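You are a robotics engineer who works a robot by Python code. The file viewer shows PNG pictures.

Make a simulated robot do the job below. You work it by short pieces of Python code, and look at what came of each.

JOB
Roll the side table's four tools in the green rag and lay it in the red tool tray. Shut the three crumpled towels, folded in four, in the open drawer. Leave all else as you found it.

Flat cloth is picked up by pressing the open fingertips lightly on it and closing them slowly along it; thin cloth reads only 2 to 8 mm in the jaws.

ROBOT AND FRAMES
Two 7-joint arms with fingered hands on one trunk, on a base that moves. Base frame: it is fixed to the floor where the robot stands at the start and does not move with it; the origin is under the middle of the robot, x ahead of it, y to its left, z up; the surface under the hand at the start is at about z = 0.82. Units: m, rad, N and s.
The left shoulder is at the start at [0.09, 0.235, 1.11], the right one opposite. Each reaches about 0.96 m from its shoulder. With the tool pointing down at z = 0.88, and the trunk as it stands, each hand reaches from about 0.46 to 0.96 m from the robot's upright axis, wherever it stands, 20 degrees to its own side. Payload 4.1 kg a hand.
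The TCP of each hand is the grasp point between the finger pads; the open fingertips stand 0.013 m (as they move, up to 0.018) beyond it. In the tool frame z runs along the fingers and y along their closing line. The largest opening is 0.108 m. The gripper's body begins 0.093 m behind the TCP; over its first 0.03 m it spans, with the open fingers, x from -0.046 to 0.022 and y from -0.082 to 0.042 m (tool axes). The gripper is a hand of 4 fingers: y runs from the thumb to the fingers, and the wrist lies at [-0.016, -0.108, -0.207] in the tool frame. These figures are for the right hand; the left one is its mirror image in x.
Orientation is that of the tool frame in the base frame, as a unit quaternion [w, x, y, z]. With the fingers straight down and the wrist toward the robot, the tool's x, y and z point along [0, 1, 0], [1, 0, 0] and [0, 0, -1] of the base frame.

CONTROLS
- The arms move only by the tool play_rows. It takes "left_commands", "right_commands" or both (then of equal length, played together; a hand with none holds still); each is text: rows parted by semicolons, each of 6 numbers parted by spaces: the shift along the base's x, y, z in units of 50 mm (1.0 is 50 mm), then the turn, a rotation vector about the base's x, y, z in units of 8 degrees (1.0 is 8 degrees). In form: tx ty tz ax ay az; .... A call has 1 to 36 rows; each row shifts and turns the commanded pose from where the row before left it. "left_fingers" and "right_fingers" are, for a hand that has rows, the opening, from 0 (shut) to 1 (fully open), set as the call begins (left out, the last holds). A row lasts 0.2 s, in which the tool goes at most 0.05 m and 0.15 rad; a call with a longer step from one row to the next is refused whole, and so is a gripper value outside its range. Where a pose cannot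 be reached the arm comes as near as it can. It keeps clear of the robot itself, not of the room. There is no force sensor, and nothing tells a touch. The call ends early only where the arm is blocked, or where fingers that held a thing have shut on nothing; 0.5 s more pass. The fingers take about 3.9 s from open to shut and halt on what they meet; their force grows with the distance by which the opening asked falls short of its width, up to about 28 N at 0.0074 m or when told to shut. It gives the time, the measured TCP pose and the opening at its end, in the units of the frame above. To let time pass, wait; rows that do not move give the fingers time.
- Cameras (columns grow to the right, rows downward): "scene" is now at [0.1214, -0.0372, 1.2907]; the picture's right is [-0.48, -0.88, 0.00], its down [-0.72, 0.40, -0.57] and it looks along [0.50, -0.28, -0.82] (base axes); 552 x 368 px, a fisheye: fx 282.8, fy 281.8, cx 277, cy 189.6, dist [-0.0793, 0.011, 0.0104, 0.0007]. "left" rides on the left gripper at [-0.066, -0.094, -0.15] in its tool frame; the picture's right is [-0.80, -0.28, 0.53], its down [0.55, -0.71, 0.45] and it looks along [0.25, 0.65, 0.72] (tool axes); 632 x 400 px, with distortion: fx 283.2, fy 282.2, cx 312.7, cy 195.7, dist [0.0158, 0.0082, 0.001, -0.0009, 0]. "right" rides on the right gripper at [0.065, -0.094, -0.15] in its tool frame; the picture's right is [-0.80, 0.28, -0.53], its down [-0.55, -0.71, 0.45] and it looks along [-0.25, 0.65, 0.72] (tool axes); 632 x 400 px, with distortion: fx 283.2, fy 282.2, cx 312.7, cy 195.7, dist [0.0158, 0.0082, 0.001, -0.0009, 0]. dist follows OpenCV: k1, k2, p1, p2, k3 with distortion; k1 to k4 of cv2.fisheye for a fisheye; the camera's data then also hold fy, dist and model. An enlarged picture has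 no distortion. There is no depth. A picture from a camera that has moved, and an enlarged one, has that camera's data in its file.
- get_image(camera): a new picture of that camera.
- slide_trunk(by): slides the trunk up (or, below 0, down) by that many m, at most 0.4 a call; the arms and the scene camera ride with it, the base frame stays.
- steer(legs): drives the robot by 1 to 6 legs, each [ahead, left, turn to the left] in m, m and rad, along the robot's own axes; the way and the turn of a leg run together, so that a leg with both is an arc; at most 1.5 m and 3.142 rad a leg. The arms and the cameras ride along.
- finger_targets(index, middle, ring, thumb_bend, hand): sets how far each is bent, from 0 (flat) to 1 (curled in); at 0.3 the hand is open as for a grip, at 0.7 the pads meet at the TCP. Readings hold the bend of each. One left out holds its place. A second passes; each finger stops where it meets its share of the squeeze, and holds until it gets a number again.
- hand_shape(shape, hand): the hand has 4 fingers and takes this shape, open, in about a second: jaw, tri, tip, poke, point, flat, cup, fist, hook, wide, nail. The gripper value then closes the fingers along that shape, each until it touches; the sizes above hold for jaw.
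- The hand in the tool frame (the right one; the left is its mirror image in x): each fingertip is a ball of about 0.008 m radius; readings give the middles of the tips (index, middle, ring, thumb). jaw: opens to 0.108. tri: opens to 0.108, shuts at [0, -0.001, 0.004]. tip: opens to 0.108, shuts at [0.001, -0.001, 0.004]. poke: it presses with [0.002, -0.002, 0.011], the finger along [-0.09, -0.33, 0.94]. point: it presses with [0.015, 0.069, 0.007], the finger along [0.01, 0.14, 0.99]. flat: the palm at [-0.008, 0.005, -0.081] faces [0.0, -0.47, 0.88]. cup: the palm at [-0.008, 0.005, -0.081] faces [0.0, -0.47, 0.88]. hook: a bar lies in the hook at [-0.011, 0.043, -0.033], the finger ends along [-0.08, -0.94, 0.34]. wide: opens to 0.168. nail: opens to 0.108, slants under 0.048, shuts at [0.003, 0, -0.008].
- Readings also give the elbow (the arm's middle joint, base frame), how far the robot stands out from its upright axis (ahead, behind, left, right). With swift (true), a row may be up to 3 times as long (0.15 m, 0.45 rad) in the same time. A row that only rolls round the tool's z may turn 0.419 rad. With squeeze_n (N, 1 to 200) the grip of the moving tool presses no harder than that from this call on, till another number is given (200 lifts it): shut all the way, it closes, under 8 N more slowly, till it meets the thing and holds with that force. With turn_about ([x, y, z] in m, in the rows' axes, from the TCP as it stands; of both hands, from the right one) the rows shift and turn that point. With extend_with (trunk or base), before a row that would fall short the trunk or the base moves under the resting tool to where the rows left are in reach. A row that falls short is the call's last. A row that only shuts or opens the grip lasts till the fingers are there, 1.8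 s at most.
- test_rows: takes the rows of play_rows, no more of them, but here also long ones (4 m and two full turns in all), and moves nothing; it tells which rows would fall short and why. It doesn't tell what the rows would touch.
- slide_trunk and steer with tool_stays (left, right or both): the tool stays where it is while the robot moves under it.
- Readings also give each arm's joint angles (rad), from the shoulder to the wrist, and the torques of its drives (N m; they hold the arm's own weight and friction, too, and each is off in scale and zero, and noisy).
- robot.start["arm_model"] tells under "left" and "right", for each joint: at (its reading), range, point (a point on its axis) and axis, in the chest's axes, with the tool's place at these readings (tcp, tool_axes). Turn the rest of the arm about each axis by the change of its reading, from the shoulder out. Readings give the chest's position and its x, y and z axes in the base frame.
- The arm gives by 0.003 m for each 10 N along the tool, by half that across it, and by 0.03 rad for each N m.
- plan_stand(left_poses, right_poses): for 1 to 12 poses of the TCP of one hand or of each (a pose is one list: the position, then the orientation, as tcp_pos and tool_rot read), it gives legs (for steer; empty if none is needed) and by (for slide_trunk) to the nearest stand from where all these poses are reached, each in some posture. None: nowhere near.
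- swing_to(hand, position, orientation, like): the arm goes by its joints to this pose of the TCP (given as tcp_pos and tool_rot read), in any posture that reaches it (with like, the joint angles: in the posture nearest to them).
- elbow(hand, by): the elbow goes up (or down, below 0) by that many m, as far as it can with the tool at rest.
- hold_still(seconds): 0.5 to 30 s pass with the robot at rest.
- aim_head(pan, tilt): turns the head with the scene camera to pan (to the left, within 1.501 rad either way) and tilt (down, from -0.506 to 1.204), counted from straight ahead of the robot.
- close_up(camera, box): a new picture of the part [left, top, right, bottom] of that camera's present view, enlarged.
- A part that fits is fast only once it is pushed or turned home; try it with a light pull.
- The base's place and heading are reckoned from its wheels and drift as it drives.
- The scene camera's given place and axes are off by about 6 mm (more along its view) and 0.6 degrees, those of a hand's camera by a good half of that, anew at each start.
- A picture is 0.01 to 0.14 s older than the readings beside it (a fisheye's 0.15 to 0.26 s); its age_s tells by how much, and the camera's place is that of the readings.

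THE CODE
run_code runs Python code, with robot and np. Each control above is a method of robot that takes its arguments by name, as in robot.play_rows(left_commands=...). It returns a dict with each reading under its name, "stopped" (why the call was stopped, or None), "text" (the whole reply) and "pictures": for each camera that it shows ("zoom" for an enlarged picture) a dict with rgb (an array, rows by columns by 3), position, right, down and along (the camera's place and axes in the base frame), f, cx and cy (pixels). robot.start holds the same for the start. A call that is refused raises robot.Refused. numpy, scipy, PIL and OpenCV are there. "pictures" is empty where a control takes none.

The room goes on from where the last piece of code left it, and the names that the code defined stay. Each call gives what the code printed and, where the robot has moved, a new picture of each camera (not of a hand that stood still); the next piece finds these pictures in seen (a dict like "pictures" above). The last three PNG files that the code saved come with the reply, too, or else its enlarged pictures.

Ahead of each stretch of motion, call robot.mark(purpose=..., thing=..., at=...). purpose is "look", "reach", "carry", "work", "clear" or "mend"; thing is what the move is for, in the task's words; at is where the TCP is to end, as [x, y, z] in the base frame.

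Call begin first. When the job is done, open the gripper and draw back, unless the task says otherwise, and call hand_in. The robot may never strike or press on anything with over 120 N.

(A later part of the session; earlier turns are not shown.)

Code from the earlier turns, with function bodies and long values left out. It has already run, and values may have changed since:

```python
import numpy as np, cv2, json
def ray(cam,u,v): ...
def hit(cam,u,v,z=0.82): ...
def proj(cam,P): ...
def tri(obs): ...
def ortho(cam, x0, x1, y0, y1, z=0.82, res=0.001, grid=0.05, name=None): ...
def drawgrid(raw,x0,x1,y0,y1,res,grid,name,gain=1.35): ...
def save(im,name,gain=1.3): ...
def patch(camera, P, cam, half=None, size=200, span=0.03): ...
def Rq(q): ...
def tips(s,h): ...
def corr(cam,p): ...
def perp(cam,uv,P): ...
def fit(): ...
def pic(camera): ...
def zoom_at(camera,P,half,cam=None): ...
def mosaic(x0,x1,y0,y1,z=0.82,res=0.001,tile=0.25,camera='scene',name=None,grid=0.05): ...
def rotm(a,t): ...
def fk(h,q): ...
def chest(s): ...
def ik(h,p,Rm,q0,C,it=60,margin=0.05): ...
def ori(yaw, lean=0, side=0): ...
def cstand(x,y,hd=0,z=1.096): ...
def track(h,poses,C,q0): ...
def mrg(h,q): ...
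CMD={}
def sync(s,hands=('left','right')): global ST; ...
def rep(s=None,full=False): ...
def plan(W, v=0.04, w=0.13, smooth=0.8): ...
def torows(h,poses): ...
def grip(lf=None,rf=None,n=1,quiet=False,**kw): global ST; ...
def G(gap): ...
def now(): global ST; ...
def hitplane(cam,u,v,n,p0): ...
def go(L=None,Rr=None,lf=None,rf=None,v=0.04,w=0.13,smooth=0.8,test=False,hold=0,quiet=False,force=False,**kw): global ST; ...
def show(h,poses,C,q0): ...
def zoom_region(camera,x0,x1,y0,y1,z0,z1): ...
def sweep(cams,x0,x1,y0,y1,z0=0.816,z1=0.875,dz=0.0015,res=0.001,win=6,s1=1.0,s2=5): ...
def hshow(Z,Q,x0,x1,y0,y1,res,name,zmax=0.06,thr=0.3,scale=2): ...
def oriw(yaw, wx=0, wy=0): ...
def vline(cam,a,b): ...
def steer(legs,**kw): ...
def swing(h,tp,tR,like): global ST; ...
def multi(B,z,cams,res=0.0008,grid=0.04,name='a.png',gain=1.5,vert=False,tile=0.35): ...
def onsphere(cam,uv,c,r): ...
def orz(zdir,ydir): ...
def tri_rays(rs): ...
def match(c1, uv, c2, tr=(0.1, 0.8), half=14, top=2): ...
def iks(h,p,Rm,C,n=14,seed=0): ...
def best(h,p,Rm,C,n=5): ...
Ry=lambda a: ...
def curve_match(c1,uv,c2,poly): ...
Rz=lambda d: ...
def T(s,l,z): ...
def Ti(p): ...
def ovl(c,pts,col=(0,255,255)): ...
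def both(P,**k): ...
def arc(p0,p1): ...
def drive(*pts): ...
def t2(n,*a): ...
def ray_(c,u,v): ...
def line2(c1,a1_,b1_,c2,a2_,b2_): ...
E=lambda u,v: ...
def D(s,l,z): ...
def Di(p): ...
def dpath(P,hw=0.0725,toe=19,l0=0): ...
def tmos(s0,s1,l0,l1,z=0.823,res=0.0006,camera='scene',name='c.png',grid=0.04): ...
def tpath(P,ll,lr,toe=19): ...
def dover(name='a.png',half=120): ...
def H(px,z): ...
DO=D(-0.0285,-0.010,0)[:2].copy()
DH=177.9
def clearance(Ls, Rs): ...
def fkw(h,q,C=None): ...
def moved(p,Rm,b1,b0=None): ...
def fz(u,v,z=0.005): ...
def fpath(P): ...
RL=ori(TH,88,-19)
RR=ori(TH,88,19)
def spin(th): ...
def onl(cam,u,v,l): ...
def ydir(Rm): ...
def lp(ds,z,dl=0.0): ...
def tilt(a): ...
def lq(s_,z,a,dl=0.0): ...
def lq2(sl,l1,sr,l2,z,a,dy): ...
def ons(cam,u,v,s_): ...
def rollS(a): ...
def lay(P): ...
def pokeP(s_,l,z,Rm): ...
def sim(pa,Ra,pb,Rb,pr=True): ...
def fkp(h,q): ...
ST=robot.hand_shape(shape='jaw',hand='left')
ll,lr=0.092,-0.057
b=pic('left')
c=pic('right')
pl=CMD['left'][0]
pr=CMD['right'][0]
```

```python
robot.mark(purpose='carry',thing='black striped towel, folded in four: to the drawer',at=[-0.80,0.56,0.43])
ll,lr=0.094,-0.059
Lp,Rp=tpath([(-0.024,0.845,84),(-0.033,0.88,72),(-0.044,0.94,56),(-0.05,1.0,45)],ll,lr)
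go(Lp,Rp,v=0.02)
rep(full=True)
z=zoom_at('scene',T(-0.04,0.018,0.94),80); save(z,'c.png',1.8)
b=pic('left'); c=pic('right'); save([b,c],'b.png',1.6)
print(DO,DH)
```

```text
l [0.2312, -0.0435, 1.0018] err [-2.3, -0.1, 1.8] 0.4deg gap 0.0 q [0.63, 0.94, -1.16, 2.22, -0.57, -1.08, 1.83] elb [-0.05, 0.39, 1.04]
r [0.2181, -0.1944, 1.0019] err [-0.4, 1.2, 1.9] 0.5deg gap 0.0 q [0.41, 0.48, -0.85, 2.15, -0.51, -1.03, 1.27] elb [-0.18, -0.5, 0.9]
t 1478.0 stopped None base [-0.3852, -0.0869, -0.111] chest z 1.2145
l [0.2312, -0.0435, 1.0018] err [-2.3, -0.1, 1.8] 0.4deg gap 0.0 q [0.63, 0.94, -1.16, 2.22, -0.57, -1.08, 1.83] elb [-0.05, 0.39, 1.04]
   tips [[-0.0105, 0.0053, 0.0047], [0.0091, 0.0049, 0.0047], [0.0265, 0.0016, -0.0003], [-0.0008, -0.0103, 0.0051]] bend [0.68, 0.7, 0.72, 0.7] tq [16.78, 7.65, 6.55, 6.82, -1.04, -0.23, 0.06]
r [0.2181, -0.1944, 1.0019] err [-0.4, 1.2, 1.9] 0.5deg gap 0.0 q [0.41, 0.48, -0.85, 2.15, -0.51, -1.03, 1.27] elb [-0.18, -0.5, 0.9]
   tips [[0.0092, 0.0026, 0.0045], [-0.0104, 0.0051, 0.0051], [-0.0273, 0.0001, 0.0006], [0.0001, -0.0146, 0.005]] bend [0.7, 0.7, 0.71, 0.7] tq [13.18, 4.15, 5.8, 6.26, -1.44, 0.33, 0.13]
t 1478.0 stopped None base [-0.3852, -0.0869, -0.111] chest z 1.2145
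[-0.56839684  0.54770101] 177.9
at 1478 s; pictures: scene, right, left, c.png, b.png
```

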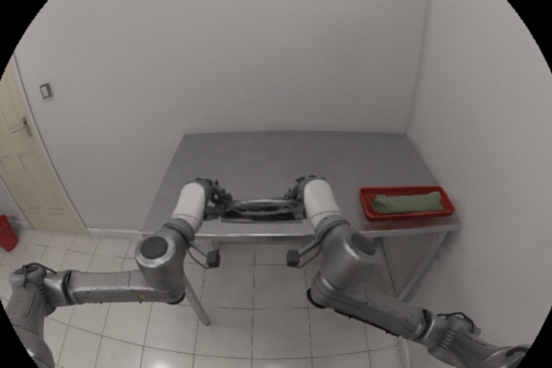

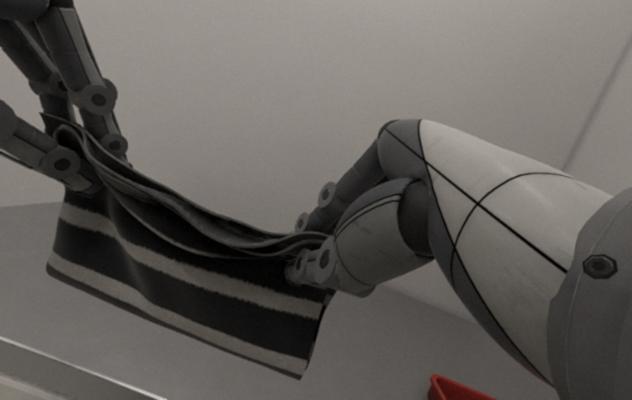

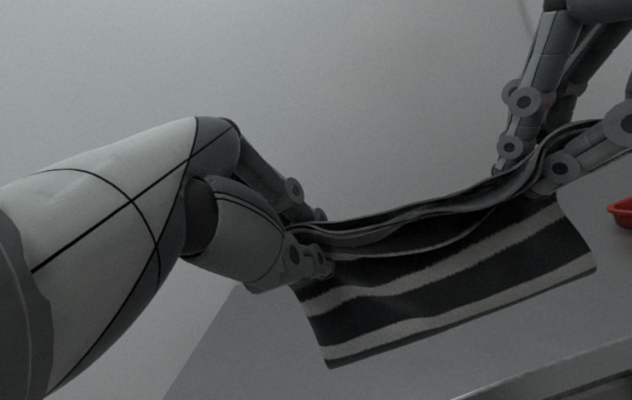

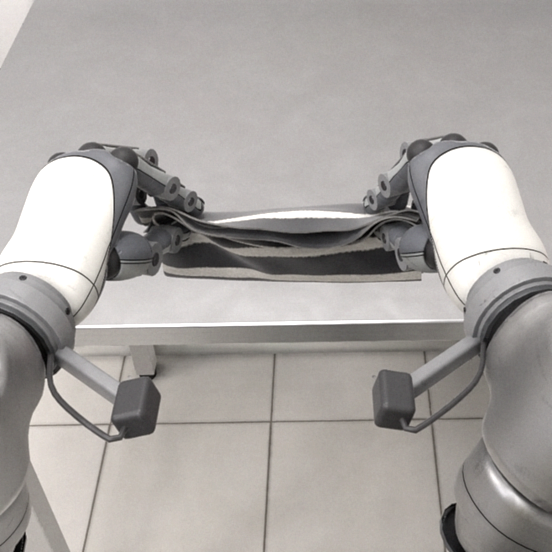

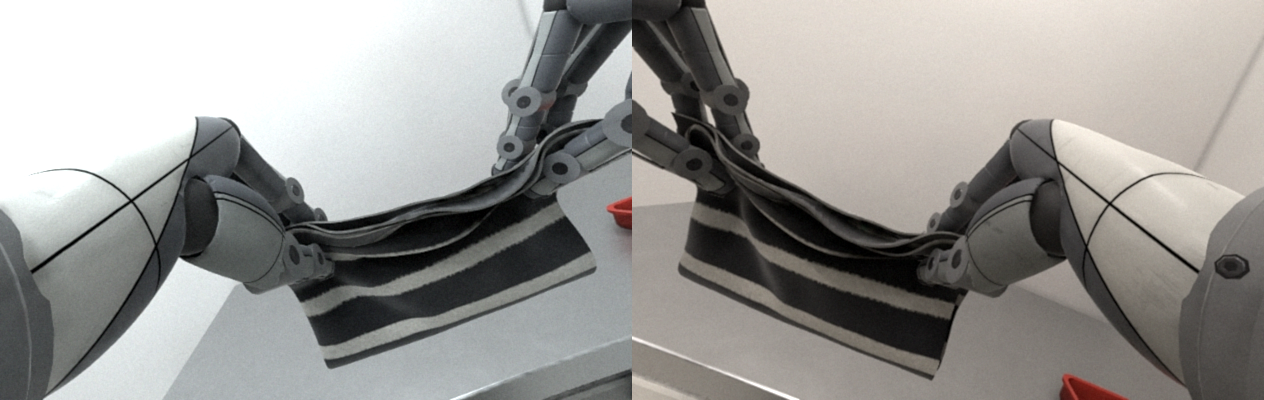

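```python
drive((-0.22,0.15,88),(-0.14,0.535,176.2))
s=robot.aim_head(pan=0.0,tilt=0.95); ST=s
rep(full=True)
```

```text
[[0.3142, 0.08, 1.6469], [0.2566, -0.3511, 1.5394]]
l [-0.7656, 0.4183, 1.002] err [0.0, 0.0, 0.0] 0.0deg gap 0.0 q [0.63, 0.94, -1.16, 2.22, -0.57, -1.08, 1.83] elb [-0.44, 0.02, 1.04]
r [-0.7698, 0.5695, 1.0015] err [0.0, 0.0, 0.0] 0.0deg gap 0.0 q [0.41, 0.48, -0.85, 2.15, -0.51, -1.03, 1.28] elb [-0.41, 0.92, 0.9]
t 1487.3 stopped None base [-0.1604, 0.5359, -3.134] chest z 1.2145
l [-0.7657, 0.4183, 1.0019] err [-0.1, 0.0, -0.1] 0.0deg gap 0.0 q [0.63, 0.94, -1.16, 2.22, -0.57, -1.08, 1.83] elb [-0.44, 0.02, 1.04]
   tips [[-0.0105, 0.0053, 0.0047], [0.0091, 0.0049, 0.0047], [0.0265, 0.0016, -0.0003], [-0.0008, -0.0103, 0.0051]] bend [0.67, 0.7, 0.72, 0.7] tq [17.39, 8.19, 6.83, 7.0, -0.97, -0.32, 0.0]
r [-0.7698, 0.5695, 1.0015] err [0.0, 0.0, 0.0] 0.0deg gap 0.0 q [0.41, 0.48, -0.85, 2.15, -0.51, -1.03, 1.28] elb [-0.41, 0.92, 0.9]
   tips [[0.0092, 0.0026, 0.0045], [-0.0104, 0.0051, 0.0051], [-0.0273, 0.0001, 0.0006], [-0.0001, -0.0131, 0.0051]] bend [0.7, 0.7, 0.71, 0.7] tq [12.83, 3.82, 5.86, 6.13, -1.41, 0.37, 0.07]
t 1488.5 stopped None base [-0.1604, 0.5359, -3.134] chest z 1.2145
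at 1489 s; pictures: scene, right, left
```

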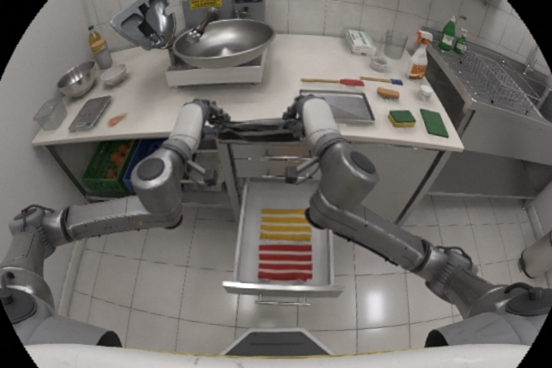

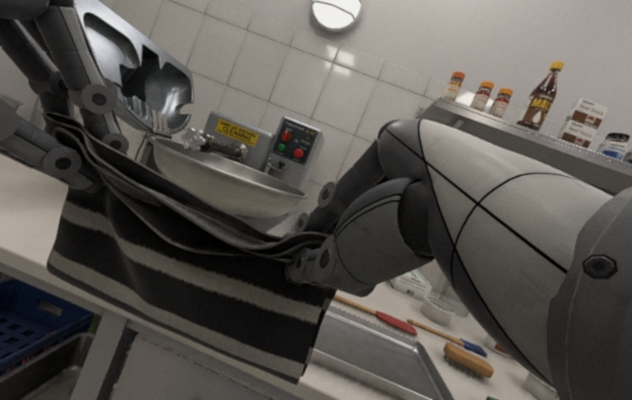

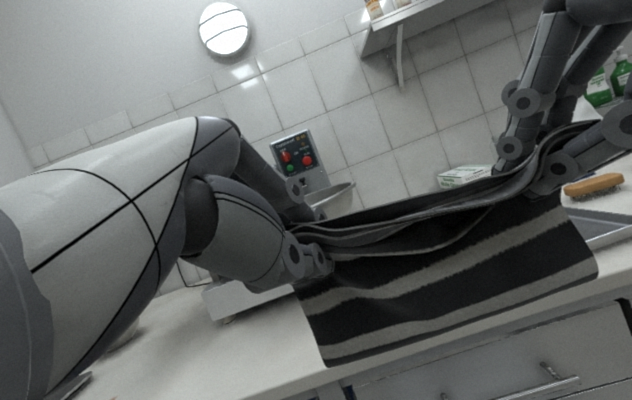

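```python
zd=dover(half=100)
print(Di(CMD['left'][0]),Di(CMD['right'][0]))
```

```text
[0.1923 0.1365 1.002 ] [ 0.2021 -0.0144  1.0015]
at 1489 s; pictures: a.png
```

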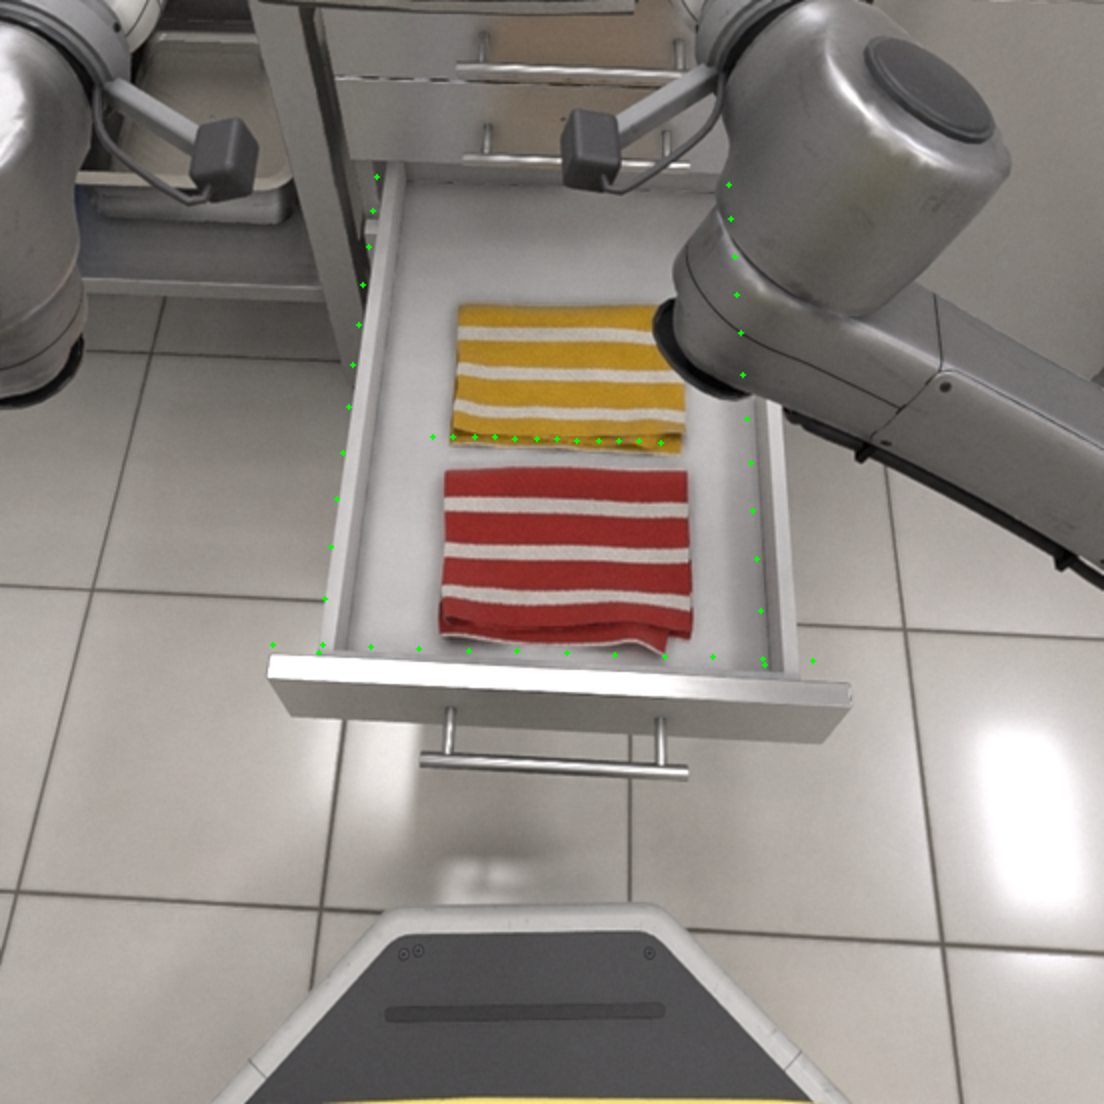

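```python
A_=H((272,655),0.453); B_=H((850,684),0.453); print(A_,B_)
for px in [(327,650),(395,165),(361,400),(790,676),(773,410)]: print(px,H(px,0.436))
for px in [(452,447),(680,452),(460,306),(445,470),(688,472),(440,634),(692,637)]: print(px,H(px,0.39))
print('handle',H((421,759),0.39),H((688,772),0.39),'upper',H((463,158),0.52),H((690,165),0.52))
pa=D(*A_); pb=D(*B_); d=pa-pb; hd=np.degrees(np.arctan2(d[1],d[0]))-90; print((pa+pb)/2,hd%360)
```

```text
[-0.0078  0.2001  0.453 ] [-0.0161 -0.2261  0.453 ]
(327, 650) [0.0019 0.1625 0.436 ]
(395, 165) [0.4642 0.1524 0.436 ]
(361, 400) [0.2119 0.1588 0.436 ]
(790, 676) [-0.007 -0.186  0.436]
(773, 410) [ 0.2128 -0.1913  0.436 ]
(452, 447) [0.192  0.0821 0.39  ]
(680, 452) [ 0.1931 -0.1164  0.39  ]
(460, 306) [0.3351 0.0838 0.39  ]
(445, 470) [0.1704 0.0868 0.39  ]
(688, 472) [ 0.1747 -0.1225  0.39  ]
(440, 634) [0.0302 0.0814 0.39  ]
(692, 637) [ 0.0338 -0.1195  0.39  ]
handle [-0.0637  0.0893  0.39  ] [-0.067 -0.112  0.39 ] upper [0.4098 0.0798 0.52  ] [ 0.4078 -0.121   0.52  ]
[-0.5559785   0.56025438  0.453     ] 176.78433865544804
at 1489 s; pictures: none, as the robot has not moved
```

```python
DO=np.array([-0.556,0.5603]); DH=176.7
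print(Di(CMD['left'][0]),Di(CMD['right'][0]),Di(np.array(ST['left_elbow'])),Di(np.array(ST['right_elbow'])))
b=pic('left'); c=pic('right')
p1=tri([(b,328,368),(c,48,272)]); p2=tri([(b,597,270),(c,301,379)]); print(p1,p2)
f=lambda p: Di(p[0] if isinstance(p,tuple) else p)
print(f(p1),f(p2))
a=pic('scene')
print('counter edge',Di(hit(a,200,141,0.9)),Di(hit(a,400,146,0.9)))
s=robot.slide_trunk(by=-0.38); sync(s,['left','right']); ST=s; rep()
zd=dover(half=150)
```

```text
[0.2011 0.1538 1.002 ] [0.214  0.0031 1.0015] [-0.1457  0.5298  1.036 ] [-0.1233 -0.3624  0.904 ]
(array([-0.79263316,  0.39411626,  0.90649103]), [0.0001, 0.0001]) (array([-0.77763386,  0.59698952,  0.91508785]), [0.0002, 0.0002])
[0.2267 0.1795 0.9065] [ 0.2234 -0.0239  0.9151]
counter edge [0.2398 0.2385 0.9   ] [ 0.2565 -0.3009  0.9   ]
l [-0.7654, 0.4189, 0.6223] err [0.0, 0.0, 0.0] 0.0deg gap 0.0 q [0.63, 0.94, -1.16, 2.21, -0.57, -1.08, 1.83] elb [-0.44, 0.02, 0.66]
r [-0.7697, 0.5698, 0.6226] err [0.0, 0.0, 0.0] 0.0deg gap 0.0 q [0.42, 0.48, -0.85, 2.15, -0.51, -1.03, 1.28] elb [-0.41, 0.92, 0.52]
t 1493.8 stopped None base [-0.1604, 0.5359, -3.134] chest z 0.835
at 1494 s; pictures: scene, right, left, a.png
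```

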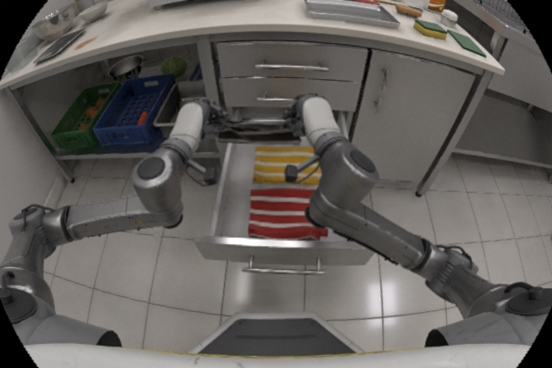

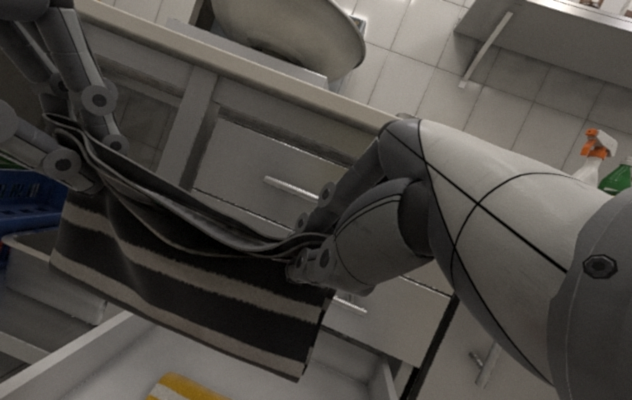

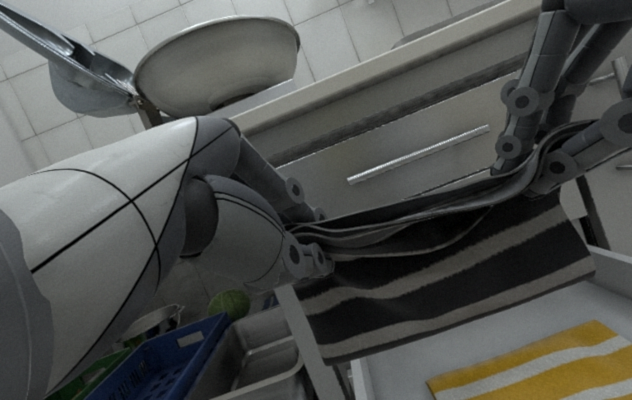

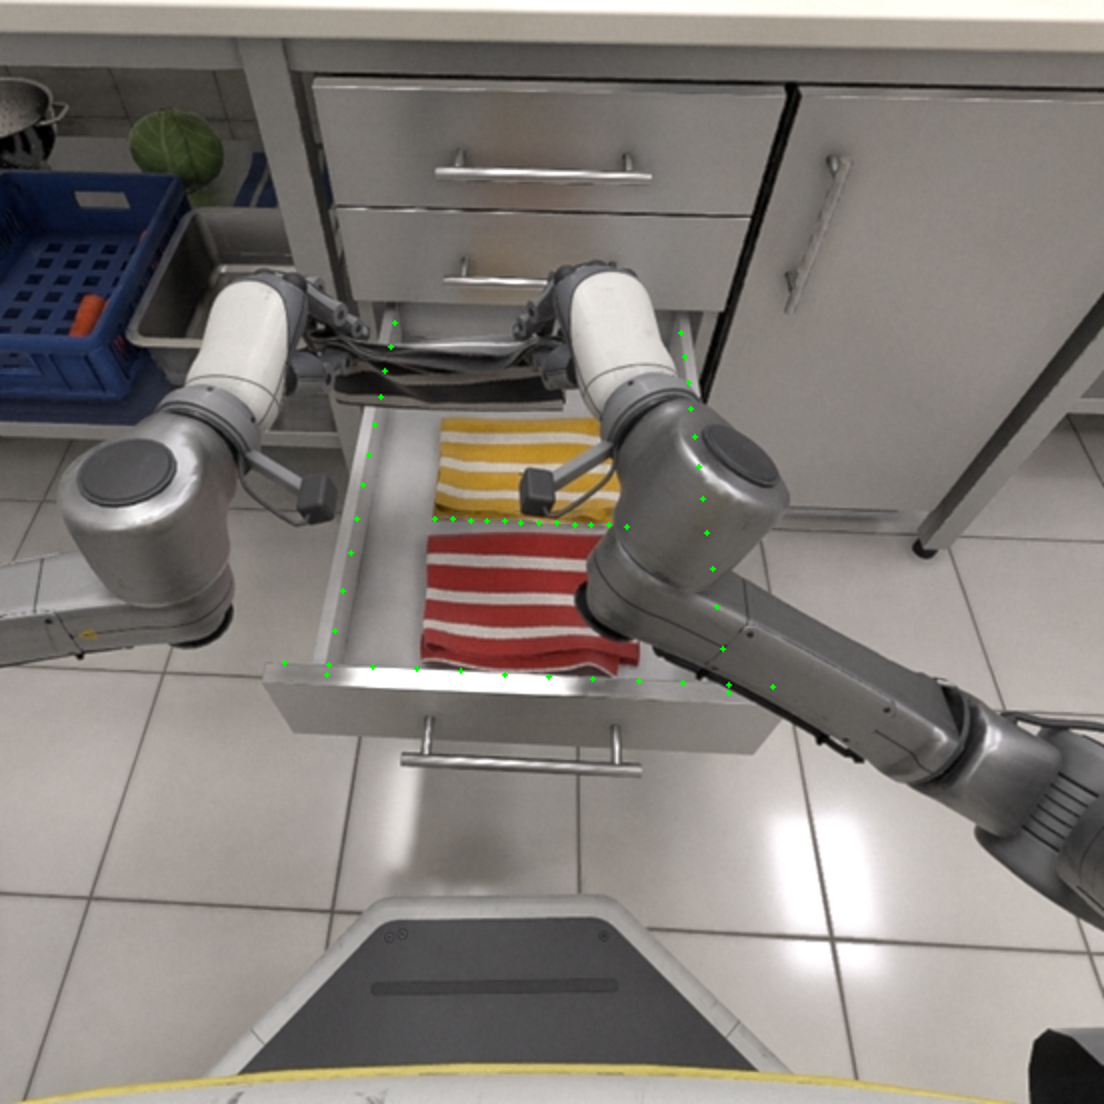

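```python
hw=0.076
DP=[(0.29,0.56,45),(0.333,0.52,45),(0.333,0.498,44),(0.305,0.49,40),(0.275,0.470,33),(0.255,0.447,26),(0.246,0.428,21)]
Lp,Rp=dpath(DP,hw=hw,l0=0.002)
print(go(Lp,Rp,v=0.02,test=True))
C=chest(ST)
def rimdist(p):
    s_,l_,z_=Di(p); best=9
    for a_,b_ in [((0,0.1685,0.436),(0.45,0.1685,0.436)),((0,-0.1685,0.436),(0.45,-0.1685,0.436)),((-0.009,0.213,0.453),(-0.009,-0.213,0.453))]:
        a_=np.array(a_);b_=np.array(b_);x=np.array([s_,l_,z_]);t=np.clip((x-a_)@(b_-a_)/((b_-a_)@(b_-a_)),0,1);best=min(best,np.linalg.norm(x-a_-t*(b_-a_)))
    return best
for h,Ph in (('left',Lp),('right',Rp)):
    for (p,Rm),(q,e,P) in zip(Ph,track(h,Ph,C,np.array(ST[h+'_joint angles']))):
        fa=[P[3]+(P[5]-P[3])*t for t in np.linspace(0,1,12)]
        camp=p+Rm@np.array([0.065 if h=='right' else -0.066,-0.094,-0.15])
        print(h[0],'err %.3f'%e,np.round(q,2),'elb',np.round(Di(P[3]),2),'wr',np.round(Di(P[5]),2),'forearm-rim %.3f'%min(rimdist(x) for x in fa),'cam',np.round(Di(camp),2))
```

```text
19 rows: every row is in reach
True
l err 0.000 [ 0.81  0.73 -1.27  1.79 -0.57 -0.82  1.72] elb [-0.07  0.46  0.65] wr [0.08 0.17 0.63] forearm-rim 0.192 cam [0.11 0.07 0.6 ]
l err 0.000 [ 0.79  0.64 -1.24  1.55 -0.69 -0.66  1.82] elb [-0.07  0.43  0.63] wr [0.13 0.17 0.59] forearm-rim 0.154 cam [0.15 0.07 0.56]
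l err 0.000 [ 0.77  0.62 -1.23  1.5  -0.72 -0.64  1.84] elb [-0.07  0.43  0.62] wr [0.13 0.17 0.57] forearm-rim 0.136 cam [0.15 0.07 0.54]
l err 0.000 [ 0.78  0.66 -1.29  1.62 -0.59 -0.72  1.75] elb [-0.08  0.44  0.63] wr [0.11 0.16 0.58] forearm-rim 0.143 cam [0.12 0.07 0.54]
l err 0.000 [ 0.8   0.69 -1.36  1.72 -0.41 -0.8   1.65] elb [-0.07  0.45  0.64] wr [0.09 0.16 0.58] forearm-rim 0.149 cam [0.1  0.07 0.54]
l err 0.000 [ 0.83  0.7  -1.42  1.77 -0.25 -0.86  1.58] elb [-0.07  0.45  0.65] wr [0.08 0.15 0.59] forearm-rim 0.150 cam [0.09 0.06 0.54]
l err 0.000 [ 0.85  0.69 -1.45  1.77 -0.15 -0.87  1.54] elb [-0.06  0.45  0.65] wr [0.09 0.15 0.58] forearm-rim 0.148 cam [0.09 0.06 0.53]
r err 0.000 [ 0.43  0.65 -0.81  1.89 -0.49 -0.73  1.26] elb [-0.12 -0.42  0.56] wr [ 0.08 -0.16  0.63] forearm-rim 0.158 cam [ 0.11 -0.07  0.6 ]
r err 0.000 [ 0.44  0.56 -0.76  1.67 -0.57 -0.56  1.32] elb [-0.11 -0.39  0.55] wr [ 0.13 -0.16  0.59] forearm-rim 0.131 cam [ 0.15 -0.07  0.56]
r err 0.000 [ 0.42  0.54 -0.76  1.62 -0.6  -0.53  1.33] elb [-0.12 -0.38  0.54] wr [ 0.13 -0.16  0.57] forearm-rim 0.118 cam [ 0.15 -0.07  0.54]
r err 0.000 [ 0.42  0.6  -0.83  1.73 -0.5  -0.64  1.29] elb [-0.12 -0.4   0.55] wr [ 0.11 -0.16  0.58] forearm-rim 0.124 cam [ 0.12 -0.07  0.54]
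r err 0.000 [ 0.44  0.65 -0.91  1.82 -0.35 -0.77  1.23] elb [-0.12 -0.42  0.56] wr [ 0.09 -0.16  0.58] forearm-rim 0.130 cam [ 0.1  -0.06  0.54]
r err 0.000 [ 0.46  0.68 -0.98  1.87 -0.22 -0.87  1.19] elb [-0.11 -0.42  0.57] wr [ 0.08 -0.15  0.59] forearm-rim 0.133 cam [ 0.09 -0.06  0.54]
r err 0.000 [ 0.49  0.68 -1.01  1.87 -0.13 -0.92  1.16] elb [-0.11 -0.42  0.57] wr [ 0.09 -0.15  0.58] forearm-rim 0.133 cam [ 0.09 -0.06  0.53]
at 1494 s; pictures: scene
```

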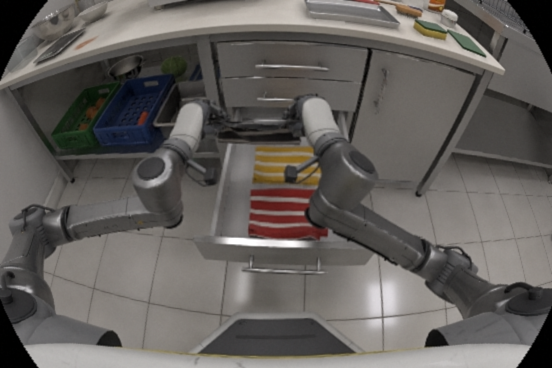

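```python
robot.mark(purpose='carry',thing='black striped towel: onto the yellow towel in the drawer',at=D(0.246,0.078,0.428).tolist())
go(Lp[:2],Rp[:2],v=0.02)
b=pic('left'); c=pic('right'); save([b,c],'b.png',1.6)
z=zoom_at('scene',D(0.3,0,0.43),70); save(z,'c.png',1.6)
```

```text
l [-0.8922, 0.5039, 0.5195] err [0.7, 2.3, -0.5] 0.3deg gap 0.0 q [0.8, 0.65, -1.25, 1.57, -0.68, -0.68, 1.83] elb [-0.52, 0.12, 0.63]
r [-0.8836, 0.6534, 0.5189] err [0.6, 0.1, -1.1] 0.2deg gap 0.0 q [0.43, 0.56, -0.76, 1.69, -0.57, -0.57, 1.31] elb [-0.42, 0.94, 0.54]
t 1497.2 stopped None base [-0.1604, 0.5359, -3.134] chest z 0.8348
at 1497 s; pictures: scene, right, left, b.png, c.png
```

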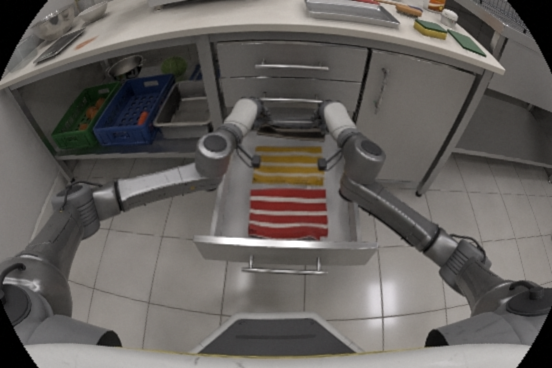

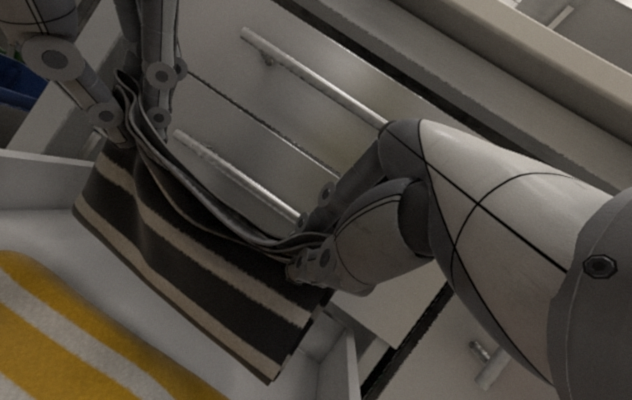

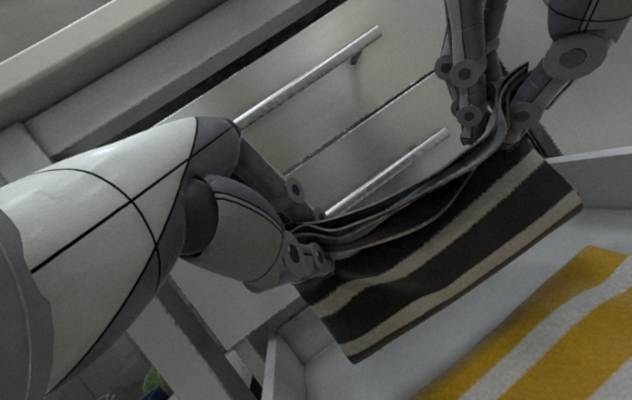

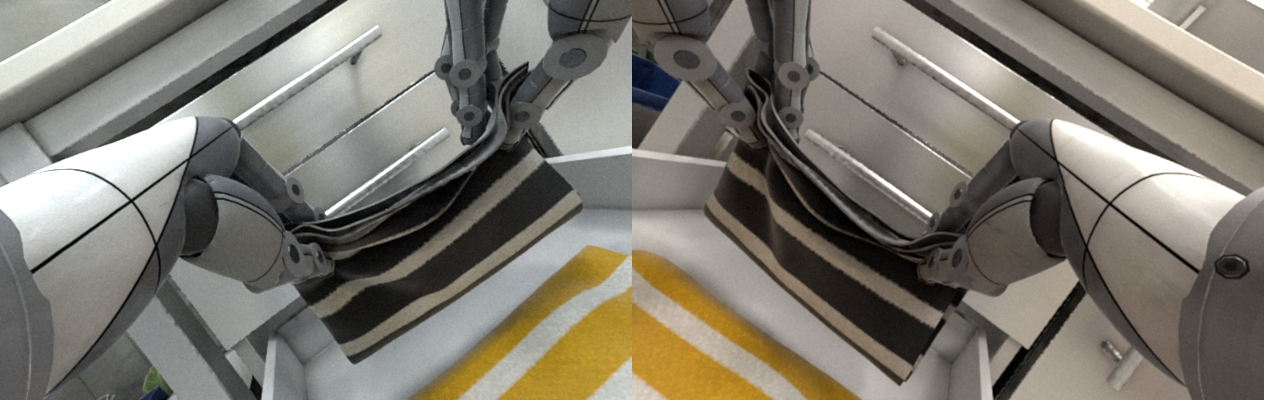

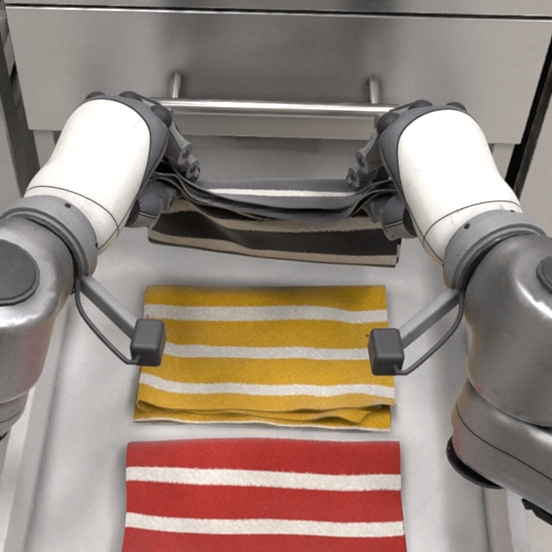

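```python
for nm,u in {'black L':[(b,353,362),(c,73,211)],'black R':[(b,583,205),(c,269,384)]}.items():
    r_=tri(u); print(nm,Di(r_[0]),r_[1])
for nm,u in {'black L':[(c,73,211),(z,150,238)],'black R':[(b,583,205),(z,397,266)],'yellow far R':[(b,590,246),(z,385,286)],'yellow far L':[(c,3,251),(z,147,287)]}.items():
    r_=tri(u); print(nm,Di(r_[0]),r_[1])
for px in [(135,420),(392,428),(265,286),(127,443),(399,442)]: print(px,Di(hit(z,*px,0.388)))
print('black mid',[Di(hit(z,270,257,zz)) for zz in (0.42,0.43)])
print(Di(np.array(ST['left_tcp_pos'])),Di(np.array(ST['right_tcp_pos'])))
```

```text
black L [0.3606 0.0994 0.4277] [0.0002, 0.0002]
black R [ 0.3354 -0.1017  0.432 ] [0.0006, 0.0006]
black L [0.3659 0.1029 0.4254] [0.0007, 0.0007]
black R [ 0.3386 -0.1043  0.4306] [0.0, 0.0]
yellow far R [ 0.3489 -0.0996  0.3953] [0.0006, 0.0006]
yellow far L [0.3379 0.1051 0.392 ] [0.0027, 0.0027]
(135, 420) [0.2022 0.1017 0.388 ]
(392, 428) [ 0.2044 -0.0998  0.388 ]
(265, 286) [0.3517 0.0033 0.388 ]
(127, 443) [0.1799 0.1057 0.388 ]
(399, 442) [ 0.1912 -0.1046  0.388 ]
black mid [array([3.546e-01, 2.000e-04, 4.200e-01]), array([3.445e-01, 4.000e-04, 4.300e-01])]
[0.3324 0.0757 0.5195] [ 0.3324 -0.0741  0.5189]
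at 1497 s; pictures: none, as the robot has not moved
```

```python
DP=[(0.33,0.496,44),(0.303,0.486,40),(0.275,0.468,33),(0.256,0.446,26),(0.249,0.431,21)]
Lp,Rp=dpath(DP,hw=0.077,l0=0.002)
go(Lp,Rp,v=0.011)
b=pic('left'); c=pic('right'); save([b,c],'b.png',1.6)
z=zoom_at('scene',D(0.27,0,0.41),60); save(z,'c.png',1.6)
```

```text
l [-0.8079, 0.499, 0.431] err [1.2, 3.2, 0.0] 0.4deg gap 0.0 q [0.87, 0.7, -1.47, 1.79, -0.15, -0.88, 1.57] elb [-0.52, 0.11, 0.66]
r [-0.7998, 0.6479, 0.4305] err [0.5, -1.6, -0.5] 0.4deg gap 0.0 q [0.48, 0.68, -0.99, 1.88, -0.13, -0.93, 1.15] elb [-0.42, 0.98, 0.57]
t 1500.5 stopped None base [-0.1604, 0.5359, -3.134] chest z 0.834
at 1501 s; pictures: scene, right, left, b.png, c.png
```

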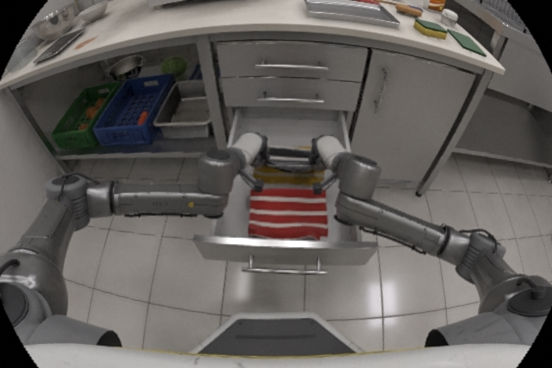

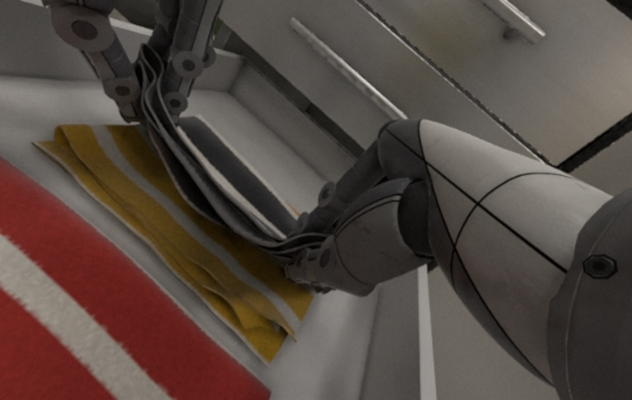

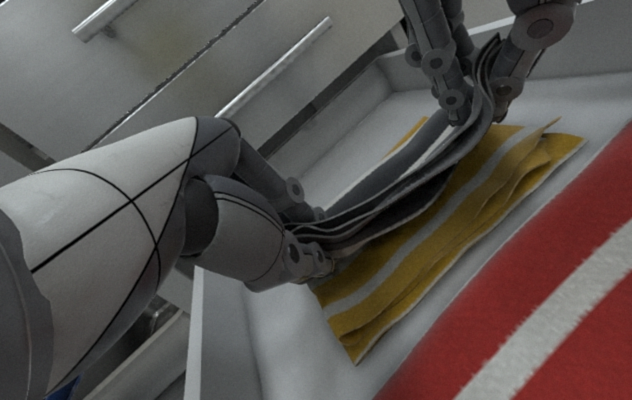

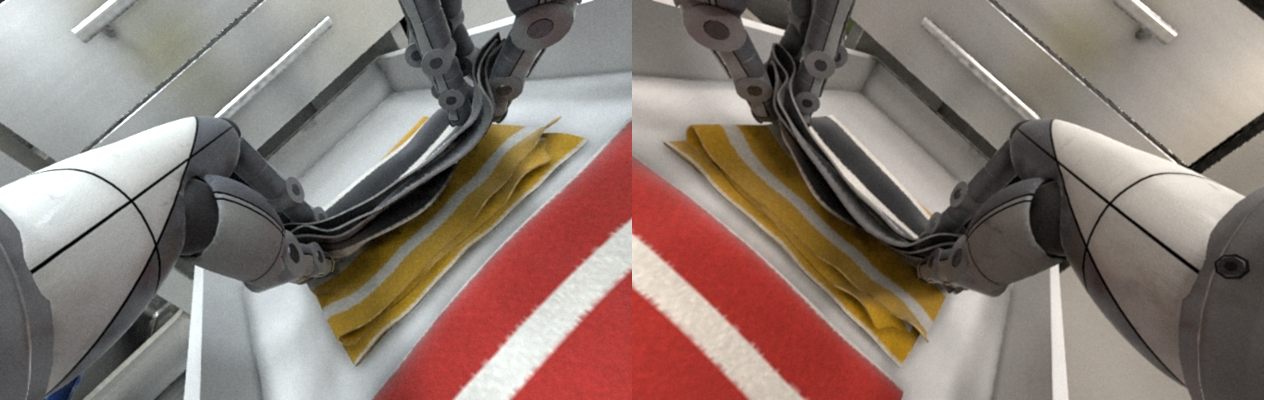

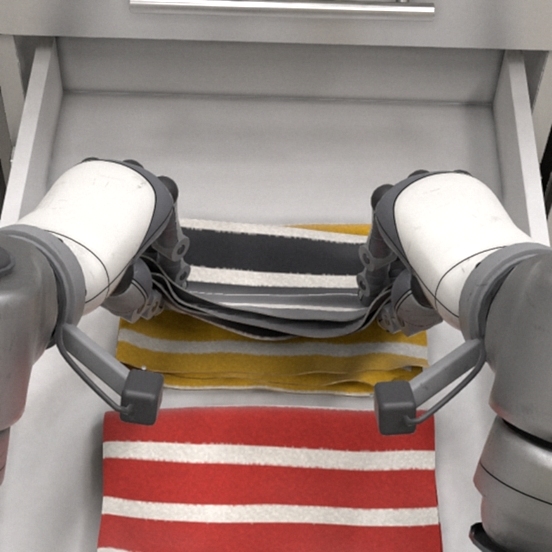

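```python
print(Di(hit(z,190,219,0.412)),Di(hit(z,362,237,0.412)))
RLd,RRd=ori(DH-19,20),ori(DH+19,20)
go([(D(0.245,0.079,0.425),RLd)],[(D(0.239,-0.075,0.425),RRd)],v=0.006)
robot.mark(purpose='clear',thing='black striped towel',at=D(0.22,0.079,0.53).tolist())
grip(lf=G(0.024),rf=G(0.024))
print([Di(p) for p in tips(ST,'left')]); print([Di(p) for p in tips(ST,'right')])
b=pic('left'); c=pic('right'); save([b,c],'b.png',1.6)
z=zoom_at('scene',D(0.27,0,0.41),60); save(z,'c.png',1.6)
```

```text
[0.3296 0.0597 0.412 ] [ 0.3184 -0.0592  0.412 ]
l [-0.8038, 0.499, 0.4247] err [1.3, 3.5, -0.3] 0.3deg gap 0.0 q [0.88, 0.7, -1.49, 1.79, -0.13, -0.89, 1.57] elb [-0.53, 0.11, 0.66]
r [-0.7897, 0.6476, 0.4245] err [0.6, -1.3, -0.5] 0.4deg gap 0.0 q [0.47, 0.68, -1.0, 1.9, -0.12, -0.94, 1.14] elb [-0.42, 0.98, 0.57]
t 1501.8 stopped None base [-0.1604, 0.5359, -3.134] chest z 0.8339
l [-0.8046, 0.4959, 0.4247] err [0.5, 0.4, -0.3] 0.3deg gap 0.0247 q [0.88, 0.7, -1.49, 1.79, -0.13, -0.89, 1.57] elb [-0.53, 0.11, 0.66]
   tips [[-0.0087, 0.0207, 0.0037], [0.0104, 0.0194, 0.0042], [0.0271, 0.0207, 0.0], [0.0012, -0.0206, 0.0033]] bend [0.61, 0.61, 0.61, 0.61] tq [22.01, 5.37, 7.28, 6.14, -1.02, 0.0, 0.05]
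r [-0.7902, 0.6488, 0.4243] err [0.1, -0.1, -0.7] 0.2deg gap 0.0255 q [0.47, 0.68, -1.0, 1.9, -0.12, -0.95, 1.14] elb [-0.42, 0.98, 0.57]
   tips [[0.0092, 0.0204, 0.0044], [-0.0103, 0.0198, 0.0037], [-0.0274, 0.0197, 0.0009], [-0.0015, -0.0207, 0.0033]] bend [0.61, 0.61, 0.61, 0.6] tq [14.6, 6.62, 7.08, 5.96, -1.3, 0.4, 0.07]
t 1503.4 stopped None base [-0.1604, 0.5359, -3.134] chest z 0.8339
[array([0.2613, 0.0637, 0.4282]), array([0.2665, 0.0821, 0.4273]), array([0.2717, 0.098 , 0.4317]), array([0.2276, 0.0856, 0.4146])]
[array([ 0.2554, -0.0594,  0.4271]), array([ 0.2611, -0.0781,  0.4276]), array([ 0.2657, -0.0945,  0.4302]), array([ 0.2221, -0.0823,  0.4141])]
at 1503 s; pictures: scene, right, left, b.png, c.png
```

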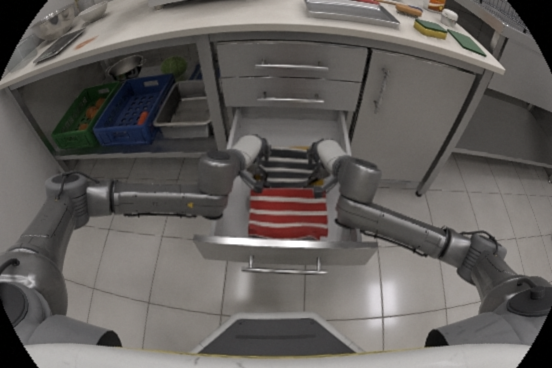

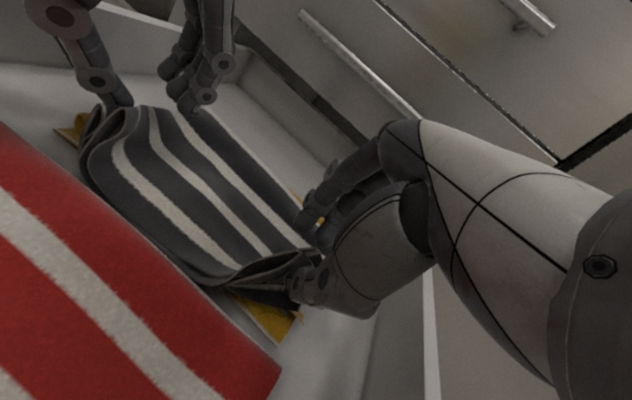

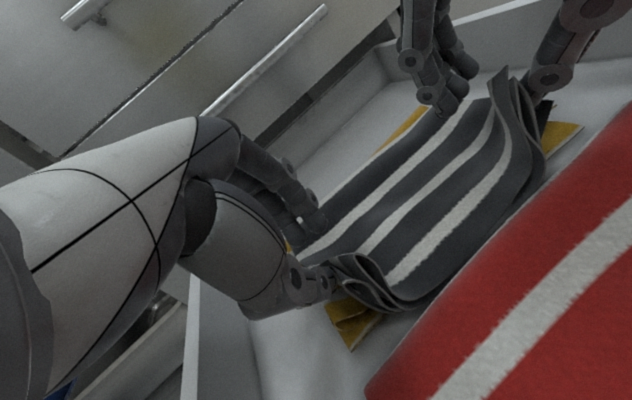

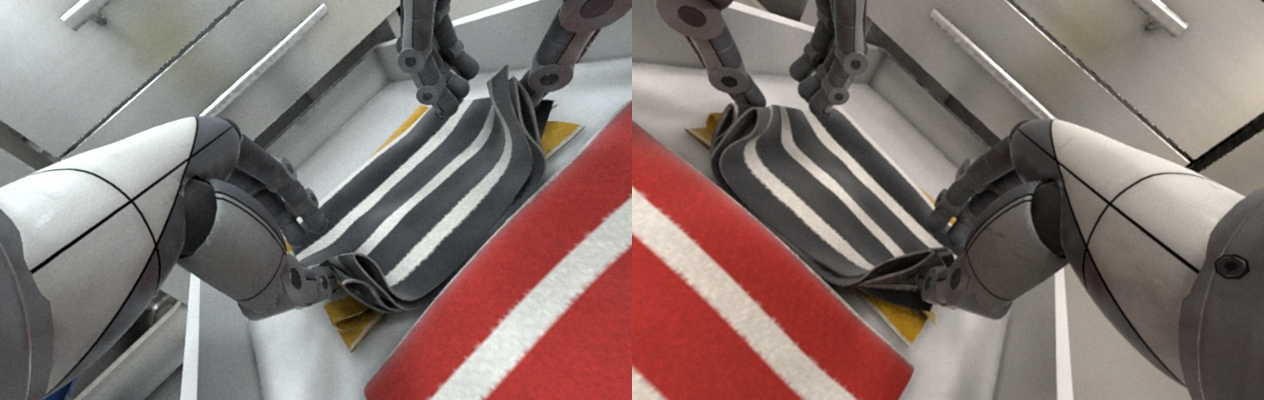

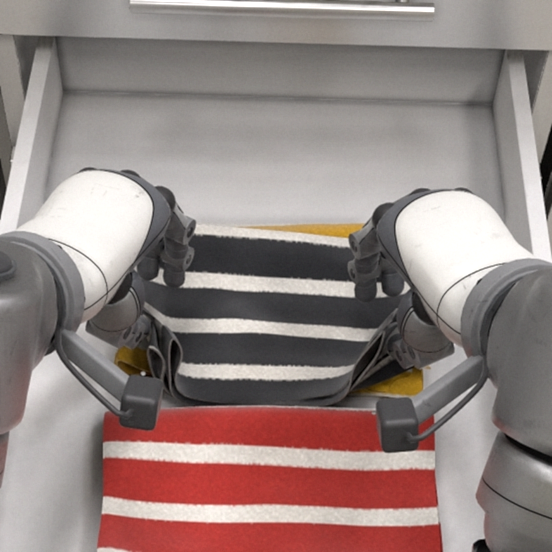

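```python
Lp=[(D(0.236,0.097,0.430),RLd),(D(0.228,0.108,0.440),RLd),(D(0.228,0.108,0.47),RLd)]
Rp=[(D(0.229,-0.093,0.430),RRd),(D(0.220,-0.106,0.440),RRd),(D(0.220,-0.106,0.47),RRd)]
go(Lp,Rp,v=0.008,smooth=0.5)
b=pic('left'); c=pic('right'); save([b,c],'b.png',1.6)
z=zoom_at('scene',D(0.27,0,0.41),60); save(z,'c.png',1.6)
```

```text
l [-0.7894, 0.4658, 0.4692] err [0.4, 0.2, -0.8] 0.3deg gap 0.0247 q [0.91, 0.83, -1.48, 1.96, -0.08, -0.94, 1.55] elb [-0.52, 0.07, 0.69]
r [-0.7694, 0.6788, 0.4681] err [0.1, 0.0, -1.9] 0.2deg gap 0.0255 q [0.46, 0.8, -0.97, 2.07, -0.05, -1.01, 1.13] elb [-0.41, 1.02, 0.6]
t 1505.7 stopped None base [-0.1604, 0.5359, -3.134] chest z 0.8347
at 1506 s; pictures: scene, right, left, b.png, c.png
```

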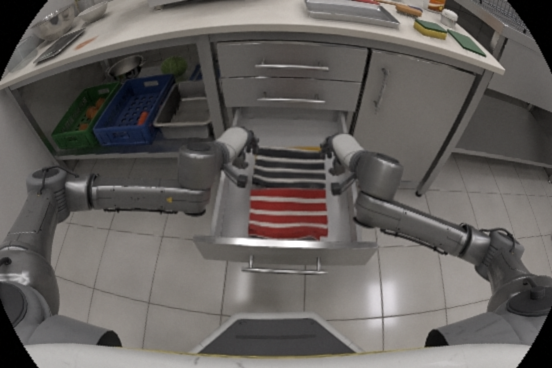

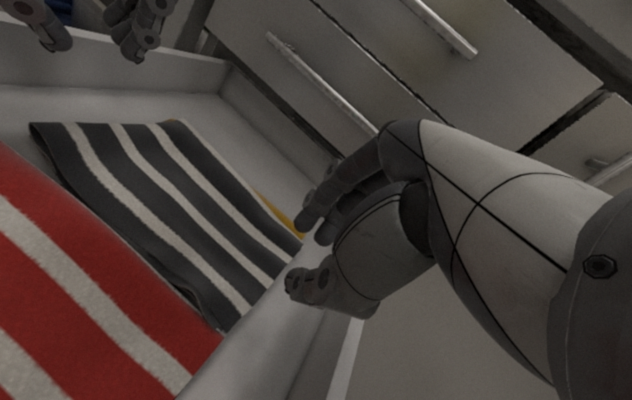

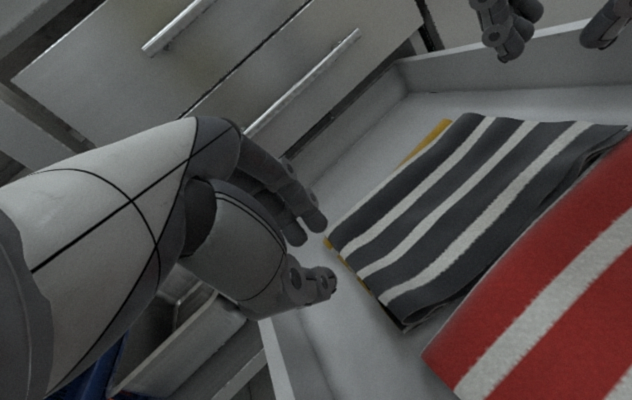

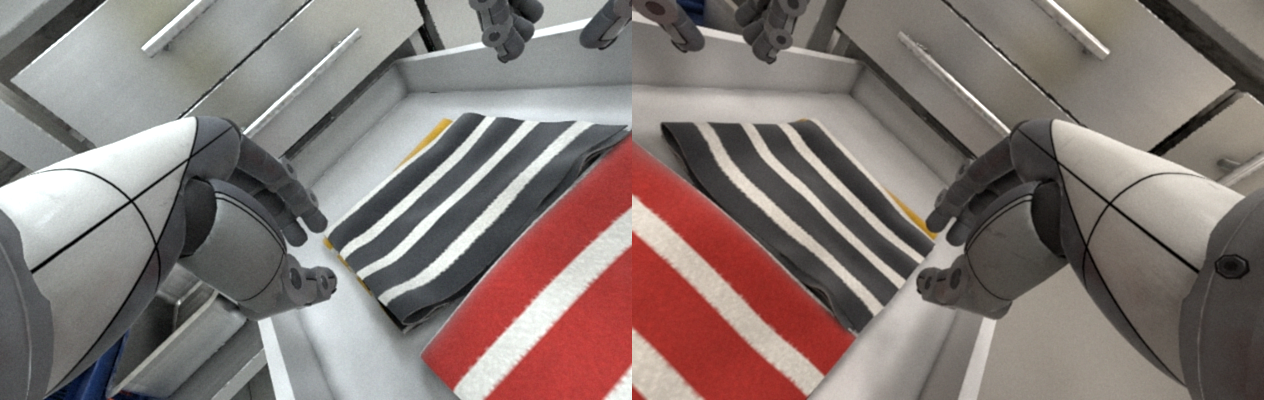

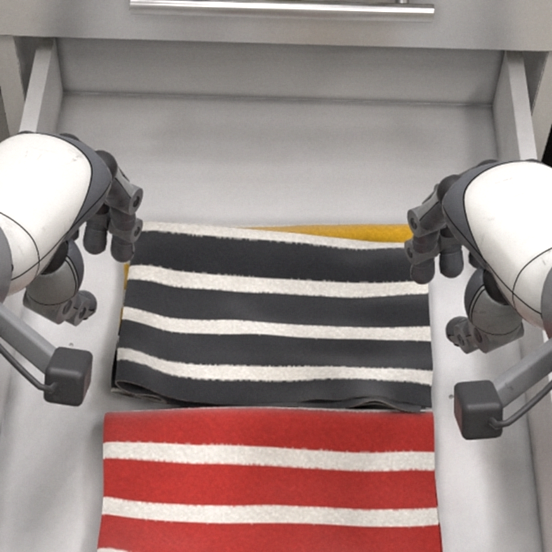

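```python
z=zoom_at('scene',D(0.19,0,0.40),62); save(z,'c.png',1.5)
zl=zoom_at('left',D(0.2,0.09,0.40),60); zr=zoom_at('right',D(0.2,-0.09,0.40),60); save([zl,zr],'b.png',2.2)
zl2=zoom_at('left',D(0.24,-0.09,0.40),70); zr2=zoom_at('right',D(0.24,0.09,0.40),70); save([zl2,zr2],'a.png',2.2)
for nm,u in {'near L top':[(b,379,298),(c,62,123)],'far L top':[(b,328,238),(c,158,123)],'near R':[(b,628,127),(c,226,333)]}.items():
    r_=tri(u); print(nm,Di(r_[0]),r_[1])
```

```text
near L top [0.2177 0.0973 0.4024] [0.0032, 0.0032]
far L top [0.3078 0.0957 0.4016] [0.0085, 0.0085]
near R [ 0.1895 -0.1023  0.3962] [0.0, 0.0]
at 1506 s; pictures: c.png, b.png, a.png
```

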